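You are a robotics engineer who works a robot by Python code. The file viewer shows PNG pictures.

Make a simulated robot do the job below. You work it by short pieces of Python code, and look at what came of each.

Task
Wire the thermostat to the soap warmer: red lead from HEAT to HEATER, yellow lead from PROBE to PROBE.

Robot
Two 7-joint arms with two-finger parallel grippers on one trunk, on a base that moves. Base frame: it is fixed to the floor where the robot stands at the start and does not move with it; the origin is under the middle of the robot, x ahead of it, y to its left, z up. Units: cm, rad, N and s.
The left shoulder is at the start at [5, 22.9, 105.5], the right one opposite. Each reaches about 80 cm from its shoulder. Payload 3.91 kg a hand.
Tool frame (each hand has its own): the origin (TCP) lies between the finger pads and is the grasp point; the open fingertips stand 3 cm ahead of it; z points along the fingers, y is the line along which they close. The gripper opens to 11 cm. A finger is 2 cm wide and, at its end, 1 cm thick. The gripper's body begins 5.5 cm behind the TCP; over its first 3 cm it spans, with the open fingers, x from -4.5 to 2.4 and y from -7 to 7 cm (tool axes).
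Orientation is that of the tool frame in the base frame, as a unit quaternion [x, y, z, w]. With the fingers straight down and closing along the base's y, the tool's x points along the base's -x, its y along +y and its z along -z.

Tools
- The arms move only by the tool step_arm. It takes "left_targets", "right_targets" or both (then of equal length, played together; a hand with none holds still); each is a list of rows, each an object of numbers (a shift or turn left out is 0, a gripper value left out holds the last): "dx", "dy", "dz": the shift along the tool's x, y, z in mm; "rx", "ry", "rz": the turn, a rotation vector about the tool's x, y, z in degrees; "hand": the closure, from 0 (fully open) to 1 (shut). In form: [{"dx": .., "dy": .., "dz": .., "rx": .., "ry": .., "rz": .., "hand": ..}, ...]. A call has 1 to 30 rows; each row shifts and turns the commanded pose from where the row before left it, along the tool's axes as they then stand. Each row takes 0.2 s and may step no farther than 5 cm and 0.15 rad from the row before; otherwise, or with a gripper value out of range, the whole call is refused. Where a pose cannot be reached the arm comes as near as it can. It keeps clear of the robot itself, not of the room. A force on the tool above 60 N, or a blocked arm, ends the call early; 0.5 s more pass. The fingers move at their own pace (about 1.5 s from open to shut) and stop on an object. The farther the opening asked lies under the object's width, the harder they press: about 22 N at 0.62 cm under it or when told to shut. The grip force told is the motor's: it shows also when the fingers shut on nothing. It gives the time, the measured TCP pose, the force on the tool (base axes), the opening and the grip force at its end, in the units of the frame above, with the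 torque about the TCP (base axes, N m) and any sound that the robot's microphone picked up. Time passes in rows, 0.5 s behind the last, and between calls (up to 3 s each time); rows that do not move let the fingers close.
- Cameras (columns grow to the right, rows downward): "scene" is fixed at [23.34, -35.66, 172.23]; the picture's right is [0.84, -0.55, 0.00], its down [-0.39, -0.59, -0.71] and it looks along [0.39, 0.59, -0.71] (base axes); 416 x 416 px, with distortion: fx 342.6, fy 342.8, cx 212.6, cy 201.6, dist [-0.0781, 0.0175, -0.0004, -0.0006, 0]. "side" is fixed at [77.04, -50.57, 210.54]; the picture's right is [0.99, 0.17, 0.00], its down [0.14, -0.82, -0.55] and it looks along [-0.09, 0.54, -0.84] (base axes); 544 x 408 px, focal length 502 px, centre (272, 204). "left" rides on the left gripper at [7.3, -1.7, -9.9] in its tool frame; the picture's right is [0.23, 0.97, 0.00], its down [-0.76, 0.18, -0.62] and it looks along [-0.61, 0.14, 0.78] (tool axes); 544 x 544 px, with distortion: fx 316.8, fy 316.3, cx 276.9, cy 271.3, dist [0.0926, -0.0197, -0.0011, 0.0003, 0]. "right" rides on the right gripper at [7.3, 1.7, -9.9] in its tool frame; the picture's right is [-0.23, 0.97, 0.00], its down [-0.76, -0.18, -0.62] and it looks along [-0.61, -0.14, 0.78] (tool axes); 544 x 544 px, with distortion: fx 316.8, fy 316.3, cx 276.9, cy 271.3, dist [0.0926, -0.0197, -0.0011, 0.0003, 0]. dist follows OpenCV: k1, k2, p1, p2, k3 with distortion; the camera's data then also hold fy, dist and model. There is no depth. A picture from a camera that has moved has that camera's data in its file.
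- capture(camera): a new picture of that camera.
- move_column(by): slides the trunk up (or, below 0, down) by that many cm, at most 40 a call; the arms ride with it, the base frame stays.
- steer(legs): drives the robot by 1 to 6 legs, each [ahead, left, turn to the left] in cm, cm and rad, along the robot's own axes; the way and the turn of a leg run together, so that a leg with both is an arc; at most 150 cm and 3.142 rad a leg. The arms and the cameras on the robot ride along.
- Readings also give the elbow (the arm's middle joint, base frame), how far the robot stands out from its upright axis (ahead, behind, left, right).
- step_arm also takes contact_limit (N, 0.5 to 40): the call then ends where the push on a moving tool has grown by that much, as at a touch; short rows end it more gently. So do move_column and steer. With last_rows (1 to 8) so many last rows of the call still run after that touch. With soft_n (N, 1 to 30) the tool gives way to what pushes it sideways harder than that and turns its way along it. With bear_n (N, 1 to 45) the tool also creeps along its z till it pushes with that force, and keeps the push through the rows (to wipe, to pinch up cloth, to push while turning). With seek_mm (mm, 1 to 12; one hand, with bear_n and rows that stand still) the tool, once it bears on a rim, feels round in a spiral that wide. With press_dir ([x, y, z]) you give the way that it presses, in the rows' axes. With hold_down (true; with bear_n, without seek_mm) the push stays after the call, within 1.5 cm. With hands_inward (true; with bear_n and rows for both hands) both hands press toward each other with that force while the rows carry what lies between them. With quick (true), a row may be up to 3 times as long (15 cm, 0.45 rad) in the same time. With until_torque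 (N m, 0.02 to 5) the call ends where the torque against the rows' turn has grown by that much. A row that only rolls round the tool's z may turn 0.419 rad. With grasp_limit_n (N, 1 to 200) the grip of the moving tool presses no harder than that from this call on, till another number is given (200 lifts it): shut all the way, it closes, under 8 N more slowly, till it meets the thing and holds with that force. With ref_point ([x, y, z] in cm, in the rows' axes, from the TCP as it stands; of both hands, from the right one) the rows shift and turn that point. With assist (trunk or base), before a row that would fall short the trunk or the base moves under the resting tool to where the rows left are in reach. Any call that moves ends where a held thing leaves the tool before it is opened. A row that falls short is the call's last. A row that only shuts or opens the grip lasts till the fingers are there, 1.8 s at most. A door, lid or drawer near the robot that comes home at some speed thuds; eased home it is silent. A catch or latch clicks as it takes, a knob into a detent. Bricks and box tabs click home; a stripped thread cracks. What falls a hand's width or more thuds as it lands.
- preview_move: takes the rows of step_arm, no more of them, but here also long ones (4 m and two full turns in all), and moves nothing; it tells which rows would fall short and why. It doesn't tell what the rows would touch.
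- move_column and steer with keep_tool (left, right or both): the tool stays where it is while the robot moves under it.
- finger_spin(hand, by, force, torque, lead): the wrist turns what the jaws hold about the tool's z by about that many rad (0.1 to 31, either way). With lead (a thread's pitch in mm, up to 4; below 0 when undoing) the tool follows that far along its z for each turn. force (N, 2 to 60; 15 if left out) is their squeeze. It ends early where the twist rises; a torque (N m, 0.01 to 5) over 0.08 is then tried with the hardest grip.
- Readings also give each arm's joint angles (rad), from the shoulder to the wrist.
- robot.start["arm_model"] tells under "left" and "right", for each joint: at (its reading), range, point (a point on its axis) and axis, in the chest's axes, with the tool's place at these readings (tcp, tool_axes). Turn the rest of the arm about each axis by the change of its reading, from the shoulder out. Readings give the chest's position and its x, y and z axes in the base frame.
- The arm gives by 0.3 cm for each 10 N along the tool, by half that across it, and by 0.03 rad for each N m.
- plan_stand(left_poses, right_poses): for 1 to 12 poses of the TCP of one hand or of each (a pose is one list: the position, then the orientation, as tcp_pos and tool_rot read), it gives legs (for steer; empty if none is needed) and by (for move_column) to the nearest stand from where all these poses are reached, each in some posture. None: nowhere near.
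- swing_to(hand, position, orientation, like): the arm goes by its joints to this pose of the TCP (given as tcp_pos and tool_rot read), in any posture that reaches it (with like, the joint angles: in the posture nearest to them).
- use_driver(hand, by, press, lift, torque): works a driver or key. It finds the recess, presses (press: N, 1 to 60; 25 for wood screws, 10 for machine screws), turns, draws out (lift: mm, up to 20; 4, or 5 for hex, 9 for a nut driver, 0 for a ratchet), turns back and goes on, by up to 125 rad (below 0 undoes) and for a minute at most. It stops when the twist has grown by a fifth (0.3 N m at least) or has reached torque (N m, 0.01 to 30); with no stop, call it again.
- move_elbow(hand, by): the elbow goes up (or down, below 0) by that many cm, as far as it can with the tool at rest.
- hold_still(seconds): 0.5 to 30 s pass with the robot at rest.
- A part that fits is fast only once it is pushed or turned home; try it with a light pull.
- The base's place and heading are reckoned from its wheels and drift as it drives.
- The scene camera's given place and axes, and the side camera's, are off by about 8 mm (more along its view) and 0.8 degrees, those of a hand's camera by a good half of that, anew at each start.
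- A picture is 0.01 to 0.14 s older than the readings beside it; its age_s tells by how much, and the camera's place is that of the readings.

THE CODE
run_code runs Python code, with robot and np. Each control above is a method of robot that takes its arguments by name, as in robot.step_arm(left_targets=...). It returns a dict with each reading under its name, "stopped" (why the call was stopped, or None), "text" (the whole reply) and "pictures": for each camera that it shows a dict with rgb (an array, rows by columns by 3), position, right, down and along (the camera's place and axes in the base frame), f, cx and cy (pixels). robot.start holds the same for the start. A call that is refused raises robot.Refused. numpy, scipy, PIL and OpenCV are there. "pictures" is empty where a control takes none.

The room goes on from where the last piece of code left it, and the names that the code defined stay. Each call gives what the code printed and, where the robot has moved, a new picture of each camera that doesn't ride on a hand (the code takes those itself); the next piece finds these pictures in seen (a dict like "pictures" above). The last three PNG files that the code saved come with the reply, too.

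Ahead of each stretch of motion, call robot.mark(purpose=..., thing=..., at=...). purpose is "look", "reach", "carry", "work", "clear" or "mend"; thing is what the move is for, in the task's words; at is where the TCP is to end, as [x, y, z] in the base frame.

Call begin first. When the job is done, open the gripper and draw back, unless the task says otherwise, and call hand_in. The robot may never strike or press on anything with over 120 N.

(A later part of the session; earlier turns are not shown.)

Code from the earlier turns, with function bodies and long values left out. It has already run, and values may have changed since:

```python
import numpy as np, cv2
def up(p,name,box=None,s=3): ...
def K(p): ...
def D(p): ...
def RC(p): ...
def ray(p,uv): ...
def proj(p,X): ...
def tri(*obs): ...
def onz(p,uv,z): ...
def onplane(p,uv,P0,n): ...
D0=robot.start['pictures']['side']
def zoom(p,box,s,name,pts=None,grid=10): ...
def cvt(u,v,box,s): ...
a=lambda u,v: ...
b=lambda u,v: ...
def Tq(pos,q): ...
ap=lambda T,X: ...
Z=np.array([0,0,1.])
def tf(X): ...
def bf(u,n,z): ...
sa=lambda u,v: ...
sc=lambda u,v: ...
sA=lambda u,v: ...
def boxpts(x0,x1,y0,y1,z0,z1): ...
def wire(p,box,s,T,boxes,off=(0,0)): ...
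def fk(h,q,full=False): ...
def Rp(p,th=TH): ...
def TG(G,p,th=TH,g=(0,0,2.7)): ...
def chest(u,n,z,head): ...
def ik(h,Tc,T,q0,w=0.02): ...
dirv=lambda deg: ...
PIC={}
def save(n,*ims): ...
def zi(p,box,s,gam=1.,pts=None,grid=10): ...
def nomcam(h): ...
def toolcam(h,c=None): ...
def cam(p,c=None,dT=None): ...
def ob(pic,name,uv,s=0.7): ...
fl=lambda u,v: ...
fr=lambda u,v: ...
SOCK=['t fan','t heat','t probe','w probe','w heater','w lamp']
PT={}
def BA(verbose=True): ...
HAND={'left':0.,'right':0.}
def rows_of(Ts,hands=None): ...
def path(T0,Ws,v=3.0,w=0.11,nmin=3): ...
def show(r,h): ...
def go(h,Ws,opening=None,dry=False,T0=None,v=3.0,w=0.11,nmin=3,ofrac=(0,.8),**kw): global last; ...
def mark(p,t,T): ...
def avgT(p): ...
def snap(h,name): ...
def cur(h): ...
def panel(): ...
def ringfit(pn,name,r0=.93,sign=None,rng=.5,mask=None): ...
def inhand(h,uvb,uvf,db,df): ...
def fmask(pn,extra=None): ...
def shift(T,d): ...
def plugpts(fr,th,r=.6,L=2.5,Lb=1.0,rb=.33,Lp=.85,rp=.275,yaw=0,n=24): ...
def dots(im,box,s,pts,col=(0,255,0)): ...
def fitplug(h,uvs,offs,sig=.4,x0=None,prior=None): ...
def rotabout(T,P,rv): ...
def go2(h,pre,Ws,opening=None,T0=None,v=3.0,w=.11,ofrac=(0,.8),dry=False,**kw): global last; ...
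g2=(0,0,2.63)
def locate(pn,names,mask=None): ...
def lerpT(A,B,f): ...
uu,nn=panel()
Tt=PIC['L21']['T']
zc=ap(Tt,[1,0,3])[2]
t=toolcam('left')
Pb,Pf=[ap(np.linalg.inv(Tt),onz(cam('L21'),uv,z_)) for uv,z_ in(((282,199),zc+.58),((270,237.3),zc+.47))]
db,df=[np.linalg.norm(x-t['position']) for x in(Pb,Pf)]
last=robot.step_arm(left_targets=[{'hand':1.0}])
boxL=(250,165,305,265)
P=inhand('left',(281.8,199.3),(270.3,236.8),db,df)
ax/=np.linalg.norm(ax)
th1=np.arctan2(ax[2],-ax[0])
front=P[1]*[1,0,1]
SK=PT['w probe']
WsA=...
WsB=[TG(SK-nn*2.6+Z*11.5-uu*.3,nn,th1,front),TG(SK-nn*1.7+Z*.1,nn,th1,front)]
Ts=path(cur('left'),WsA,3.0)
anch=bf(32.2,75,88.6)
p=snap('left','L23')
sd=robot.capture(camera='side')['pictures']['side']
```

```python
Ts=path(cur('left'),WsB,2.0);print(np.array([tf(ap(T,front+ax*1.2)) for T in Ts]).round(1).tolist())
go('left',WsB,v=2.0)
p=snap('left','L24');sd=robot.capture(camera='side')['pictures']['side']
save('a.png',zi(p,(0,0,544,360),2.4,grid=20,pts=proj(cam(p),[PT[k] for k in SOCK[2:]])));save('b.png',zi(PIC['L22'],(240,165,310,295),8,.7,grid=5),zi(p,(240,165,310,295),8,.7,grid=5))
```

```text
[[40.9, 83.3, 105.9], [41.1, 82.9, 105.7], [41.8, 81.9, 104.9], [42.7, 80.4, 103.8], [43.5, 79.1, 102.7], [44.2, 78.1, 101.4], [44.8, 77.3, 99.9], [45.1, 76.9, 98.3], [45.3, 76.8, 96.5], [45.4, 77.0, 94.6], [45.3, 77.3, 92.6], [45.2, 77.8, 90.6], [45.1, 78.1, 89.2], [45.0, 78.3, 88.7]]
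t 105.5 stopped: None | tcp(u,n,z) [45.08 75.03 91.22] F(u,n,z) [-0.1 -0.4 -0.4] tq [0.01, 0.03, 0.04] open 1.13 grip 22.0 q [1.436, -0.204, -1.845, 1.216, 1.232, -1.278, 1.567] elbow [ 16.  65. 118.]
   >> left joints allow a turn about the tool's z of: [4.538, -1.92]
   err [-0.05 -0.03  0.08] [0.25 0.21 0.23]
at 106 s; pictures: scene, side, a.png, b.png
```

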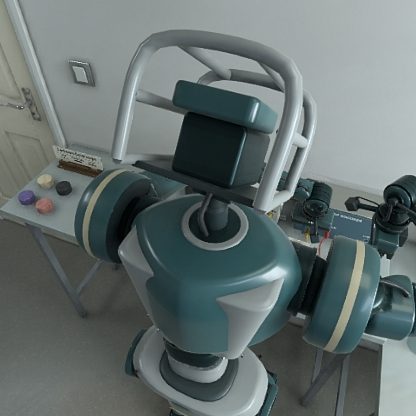

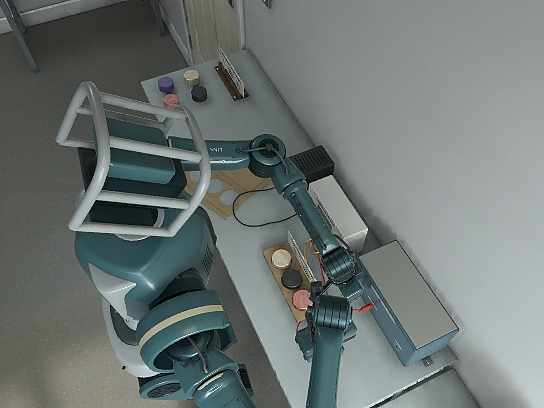

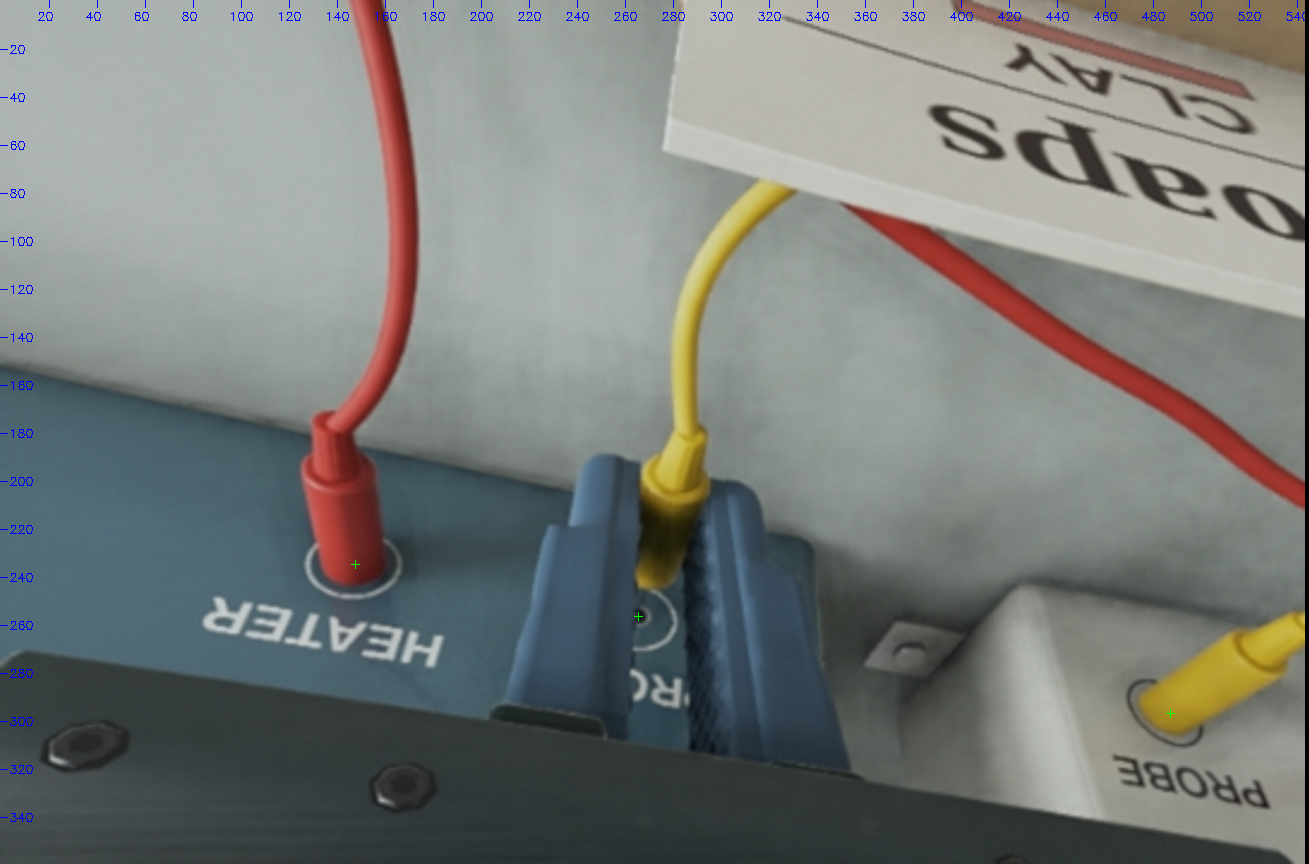

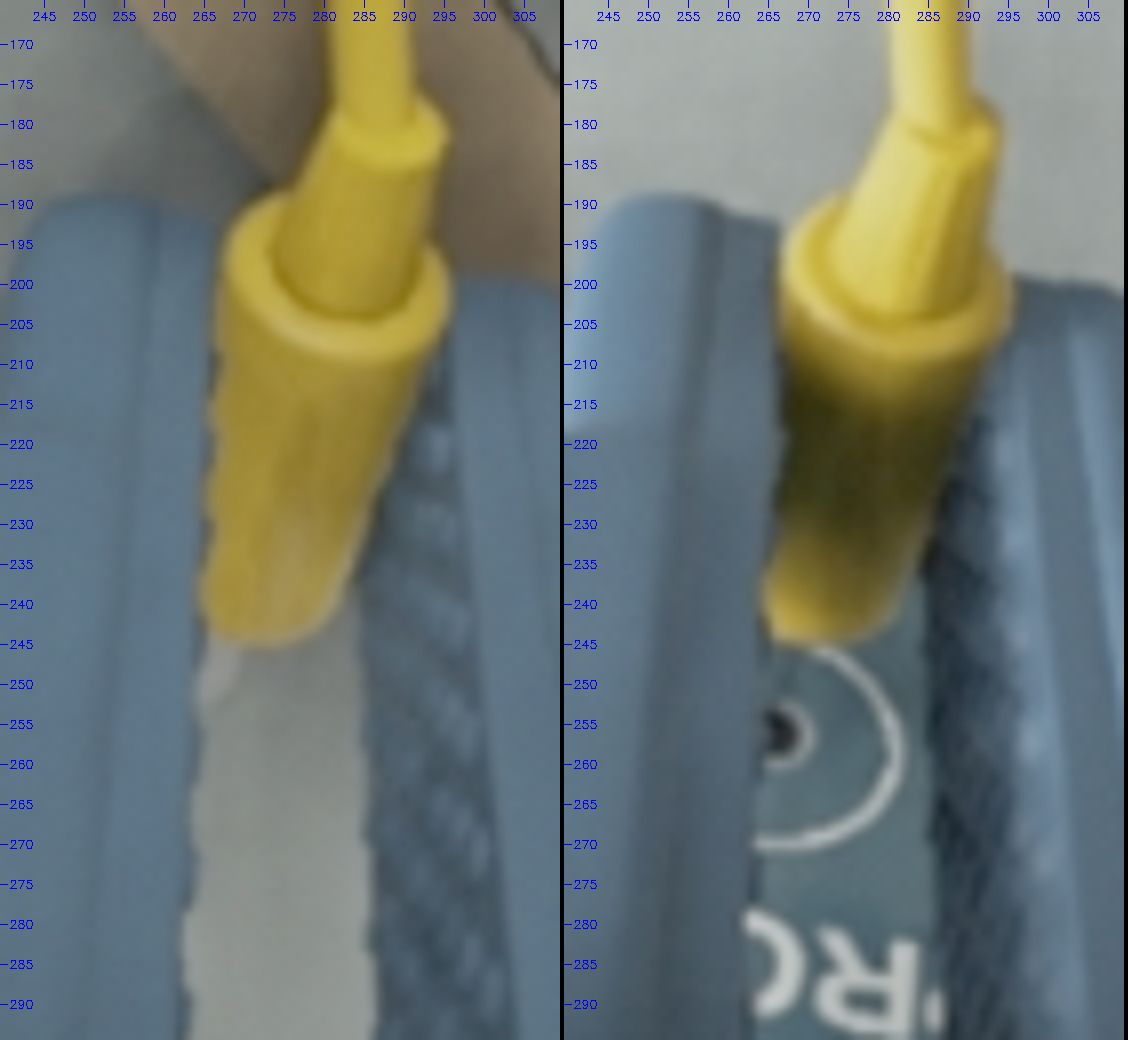

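```python
m=np.ones((544,544),np.uint8)
for q in [[(267,192),(243,188),(239,218),(228,218),(210,295),(262,308),(265,245)],[(294,199),(315,202),(320,235),(333,240),(353,322),(287,313),(284,236)],[(266,178),(296,178),(296,205),(280,244),(264,245)],[(126,195),(156,190),(161,237),(150,244),(135,240)],[(474,290),(520,262),(530,280),(492,306),(480,304)]]: cv2.fillPoly(m,[np.array(q,np.int32)],0)
m=cv2.erode(m,np.ones((3,3),np.uint8));mk24=lambda q:m[np.clip(q[:,1].round().astype(int),0,543),np.clip(q[:,0].round().astype(int),0,543)]
T24=locate('L24',['w heater','w probe','t probe'],mk24)
print('front-socket',tf(ap(T24,front)-SK),tf(T24[:3,:3]@ax))
```

```text
L24 w heater off [ 0.008 -0.013  0.865] score 37.0 uv [147.3 234.4]
L24 w probe off [-0.006 -0.003  0.844] score 23.0 uv [265.5 256.5]
L24 t probe off [ 0.122 -0.003  0.858] score 22.2 uv [485.  296.3]
dT [ 0.05  0.01 -0.07] [ 0.5  0.3 -1.4 -0.4  0.9  0.1]
front-socket [ 0.059 -1.69   0.065] [-0.001  1.    -0.003]
at 106 s; pictures: none, as the robot has not moved
```

```python
mark('work','yellow lead into warmer PROBE',TG(SK,nn,th1,front))
W1=TG(SK-nn*1.25+Z*.1,nn,th1,front);W2=TG(SK-nn*.3+Z*.12,nn,th1,front);W3=TG(SK+nn*.45+Z*.2,nn,th1,front)
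go('left',[W1,W2,W3],v=.25,contact_limit=16)
p=snap('left','L25');print('front-socket',tf(ap(p['T'],front)-SK))
bb=(240,165,310,295);save('a.png',zi(PIC['L24'],bb,8,.7,grid=5),zi(p,bb,8,.7,grid=5))
```

```text
t 108.2 stopped: None | tcp(u,n,z) [45.01 76.47 91.56] F(u,n,z) [ -2.  -11.2  -0.3] tq [-0.09, 0.23, 0.03] open 1.13 grip 21.6 q [1.429, -0.216, -1.829, 1.136, 1.253, -1.279, 1.501] elbow [ 17.  65. 118.]
   >> left joints allow a turn about the tool's z of: [4.538, -1.571]
   >> heard: snap
   err [ 0.56  0.04 -0.35] [-0.16  0.6  -0.15]
front-socket [-0.055 -0.232  0.316]
at 108 s; pictures: scene, side, a.png
```

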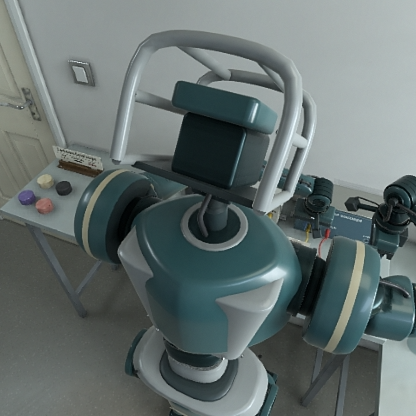

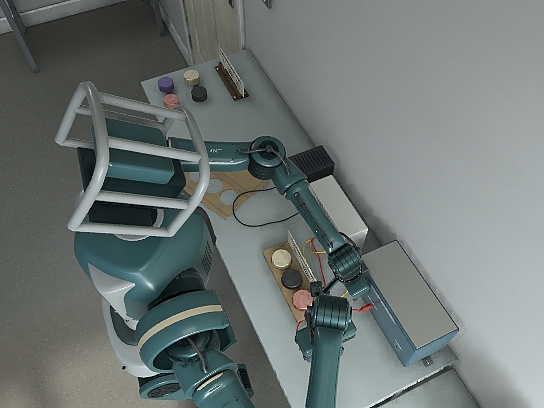

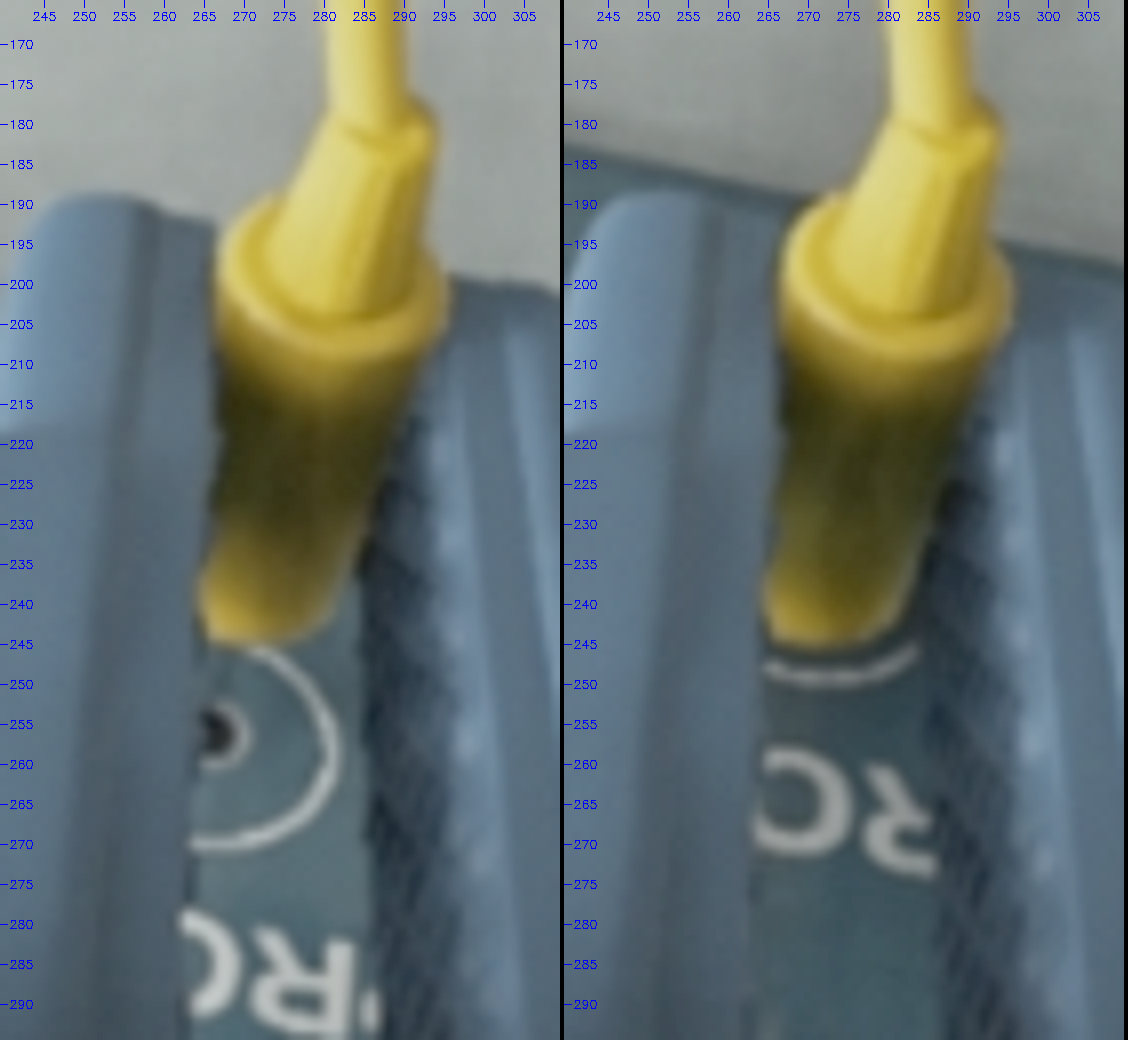

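```python
T25=cur('left')
mark('work','yellow lead in warmer PROBE, light pull',shift(T25,-nn*.1))
go('left',[shift(T25,-nn*.8-Z*.08)],v=.3)
p=snap('left','L26');save('b.png',zi(PIC['L25'],bb,8,.7,grid=5),zi(p,bb,8,.7,grid=5))
```

```text
t 109.5 stopped: None | tcp(u,n,z) [45.06 76.36 91.4 ] F(u,n,z) [2.2 3.6 2.4] tq [0.05, -0.15, -0.06] open 1.13 grip 22.0 q [1.431, -0.211, -1.834, 1.162, 1.227, -1.276, 1.531] elbow [ 17.  65. 118.]
   >> left joints allow a turn about the tool's z of: [4.538, -1.571]
   err [-0.67 -0.06  0.24] [ 0.22 -1.03 -0.09]
at 110 s; pictures: scene, side, b.png
```

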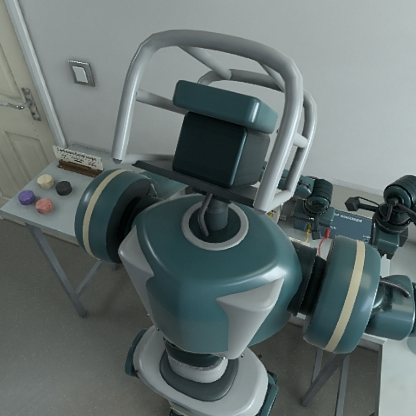

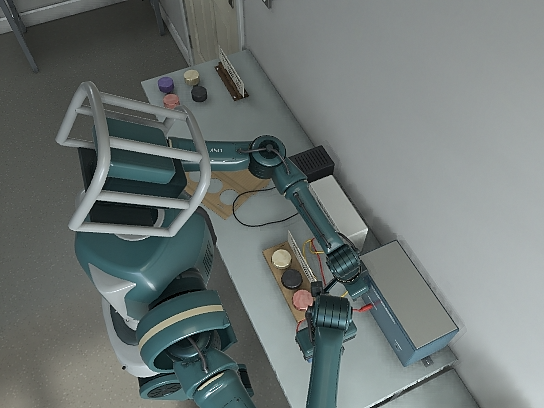

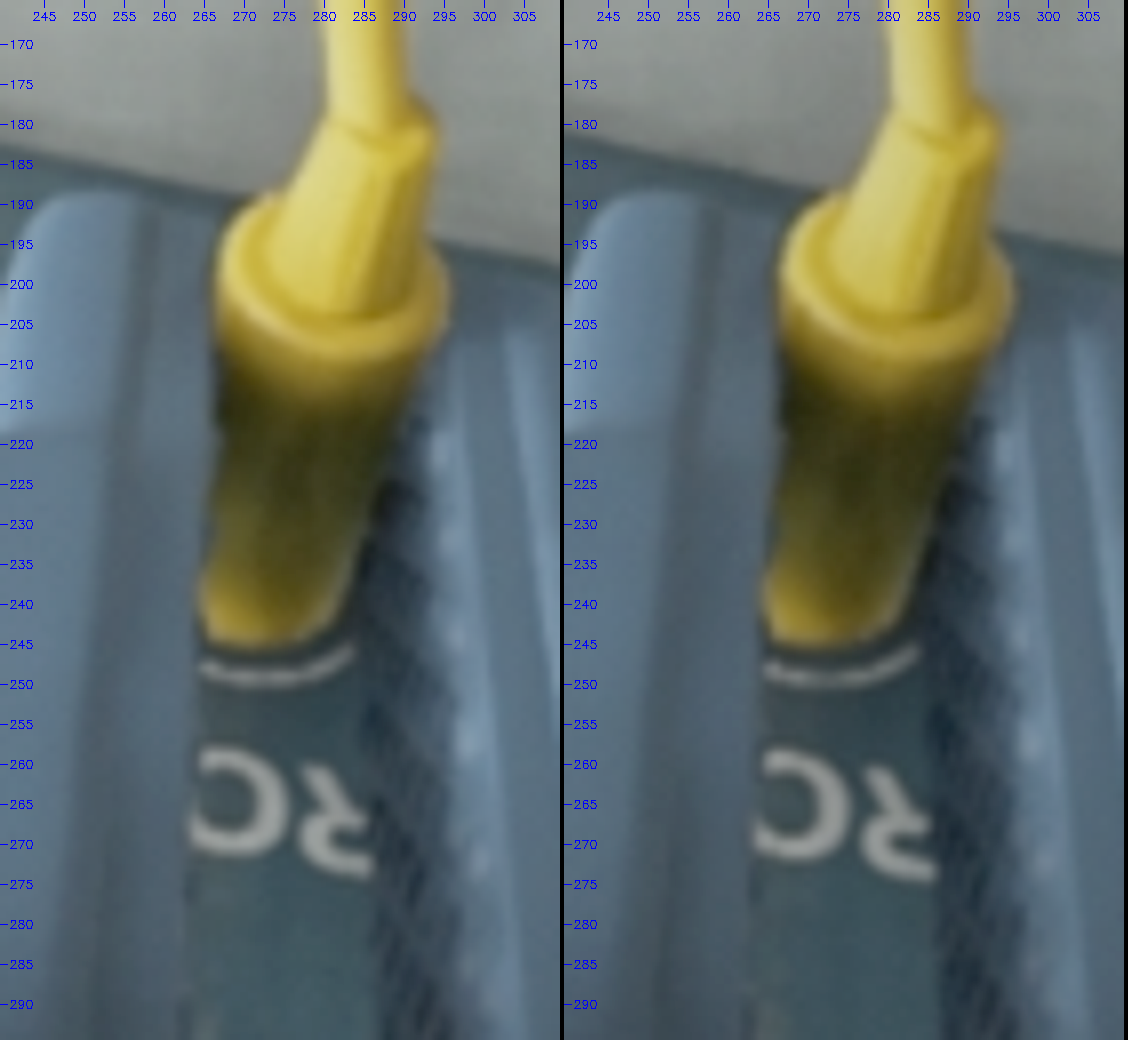

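```python
T26=cur('left');Wend=TG(bf(34,66,111),nn,np.radians(6),g2)
mark('clear','yellow lead in warmer PROBE',Wend)
go2('left',[{'hand':1-3.0/11}],[shift(T26,Z*7-nn*1.5),Wend],opening=11,ofrac=(.45,.95),v=3.0)
p=snap('left','L27');sd=robot.capture(camera='side')['pictures']['side']
save('a.png',zi(p,(0,0,544,330),2.4,grid=1000)[::-1,::-1]);save('b.png',zi(D0,(140,30,400,380),2.6,grid=1000),zi(sd,(140,30,400,380),2.6,grid=1000))
print(last['right_opening'],last['left_opening'])
```

```text
t 113.2 stopped: None | tcp(u,n,z) [ 33.92  65.94 113.71] F(u,n,z) [-0.2  0.3  0.7] tq [-0.01, -0.03, -0.01] open 11.01 grip 0.0 q [1.768, 0.192, -1.431, 1.834, 1.705, -1.705, 1.698] elbow [  4.  66. 129.]
   >> left joints allow a turn about the tool's z of: [4.712, -1.92]
   err [-0.23  0.08 -0.07] [-0.08  0.2   0.15]
5.01 11.01
at 113 s; pictures: scene, side, a.png, b.png
```

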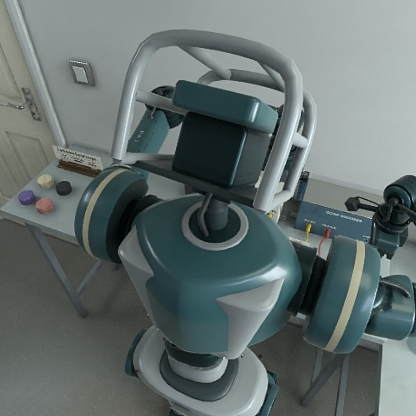

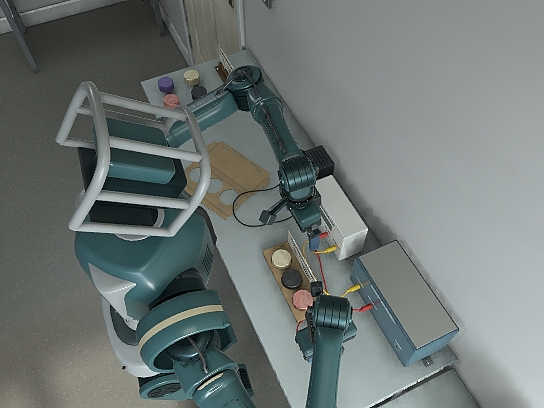

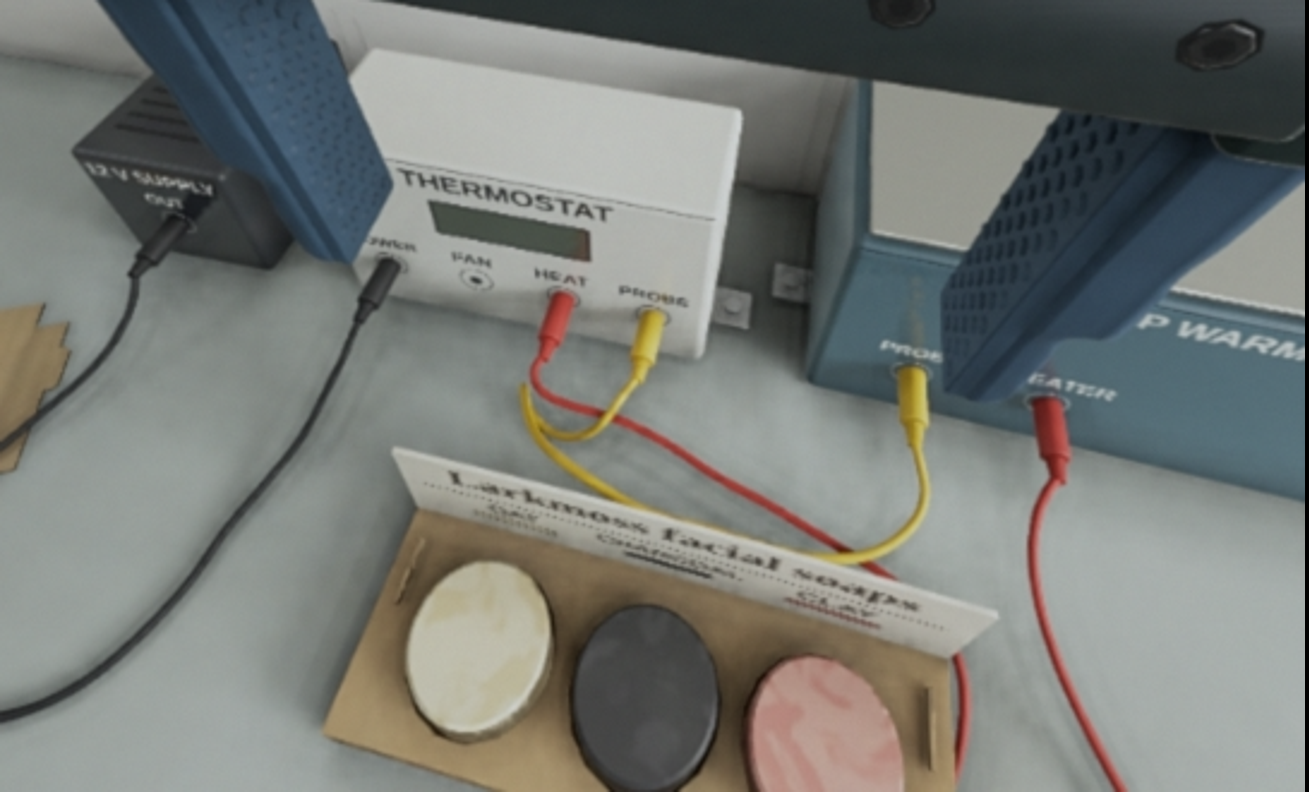

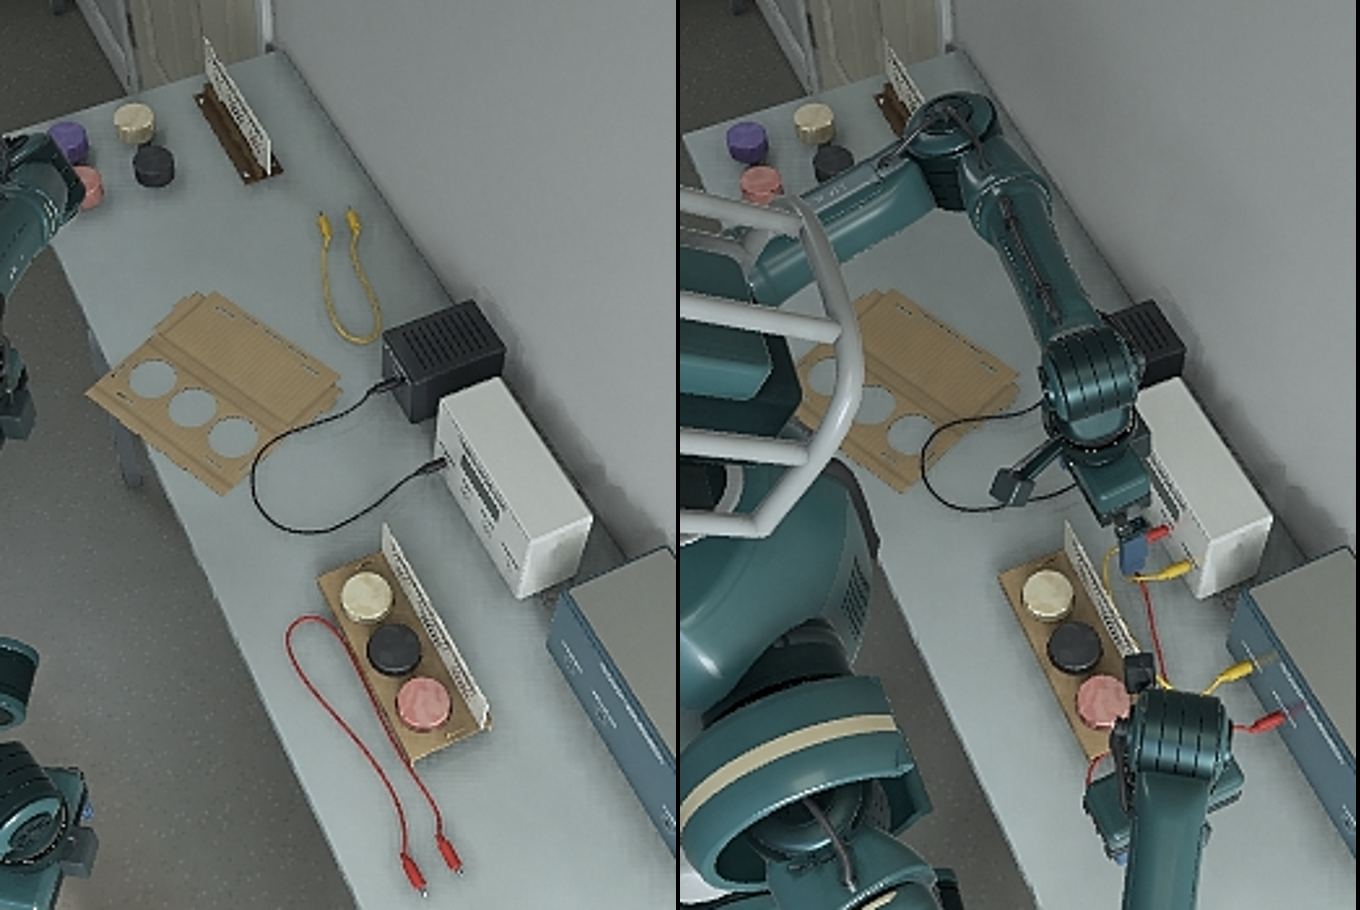

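Request:
hand_in()

```text
Handed in.
```

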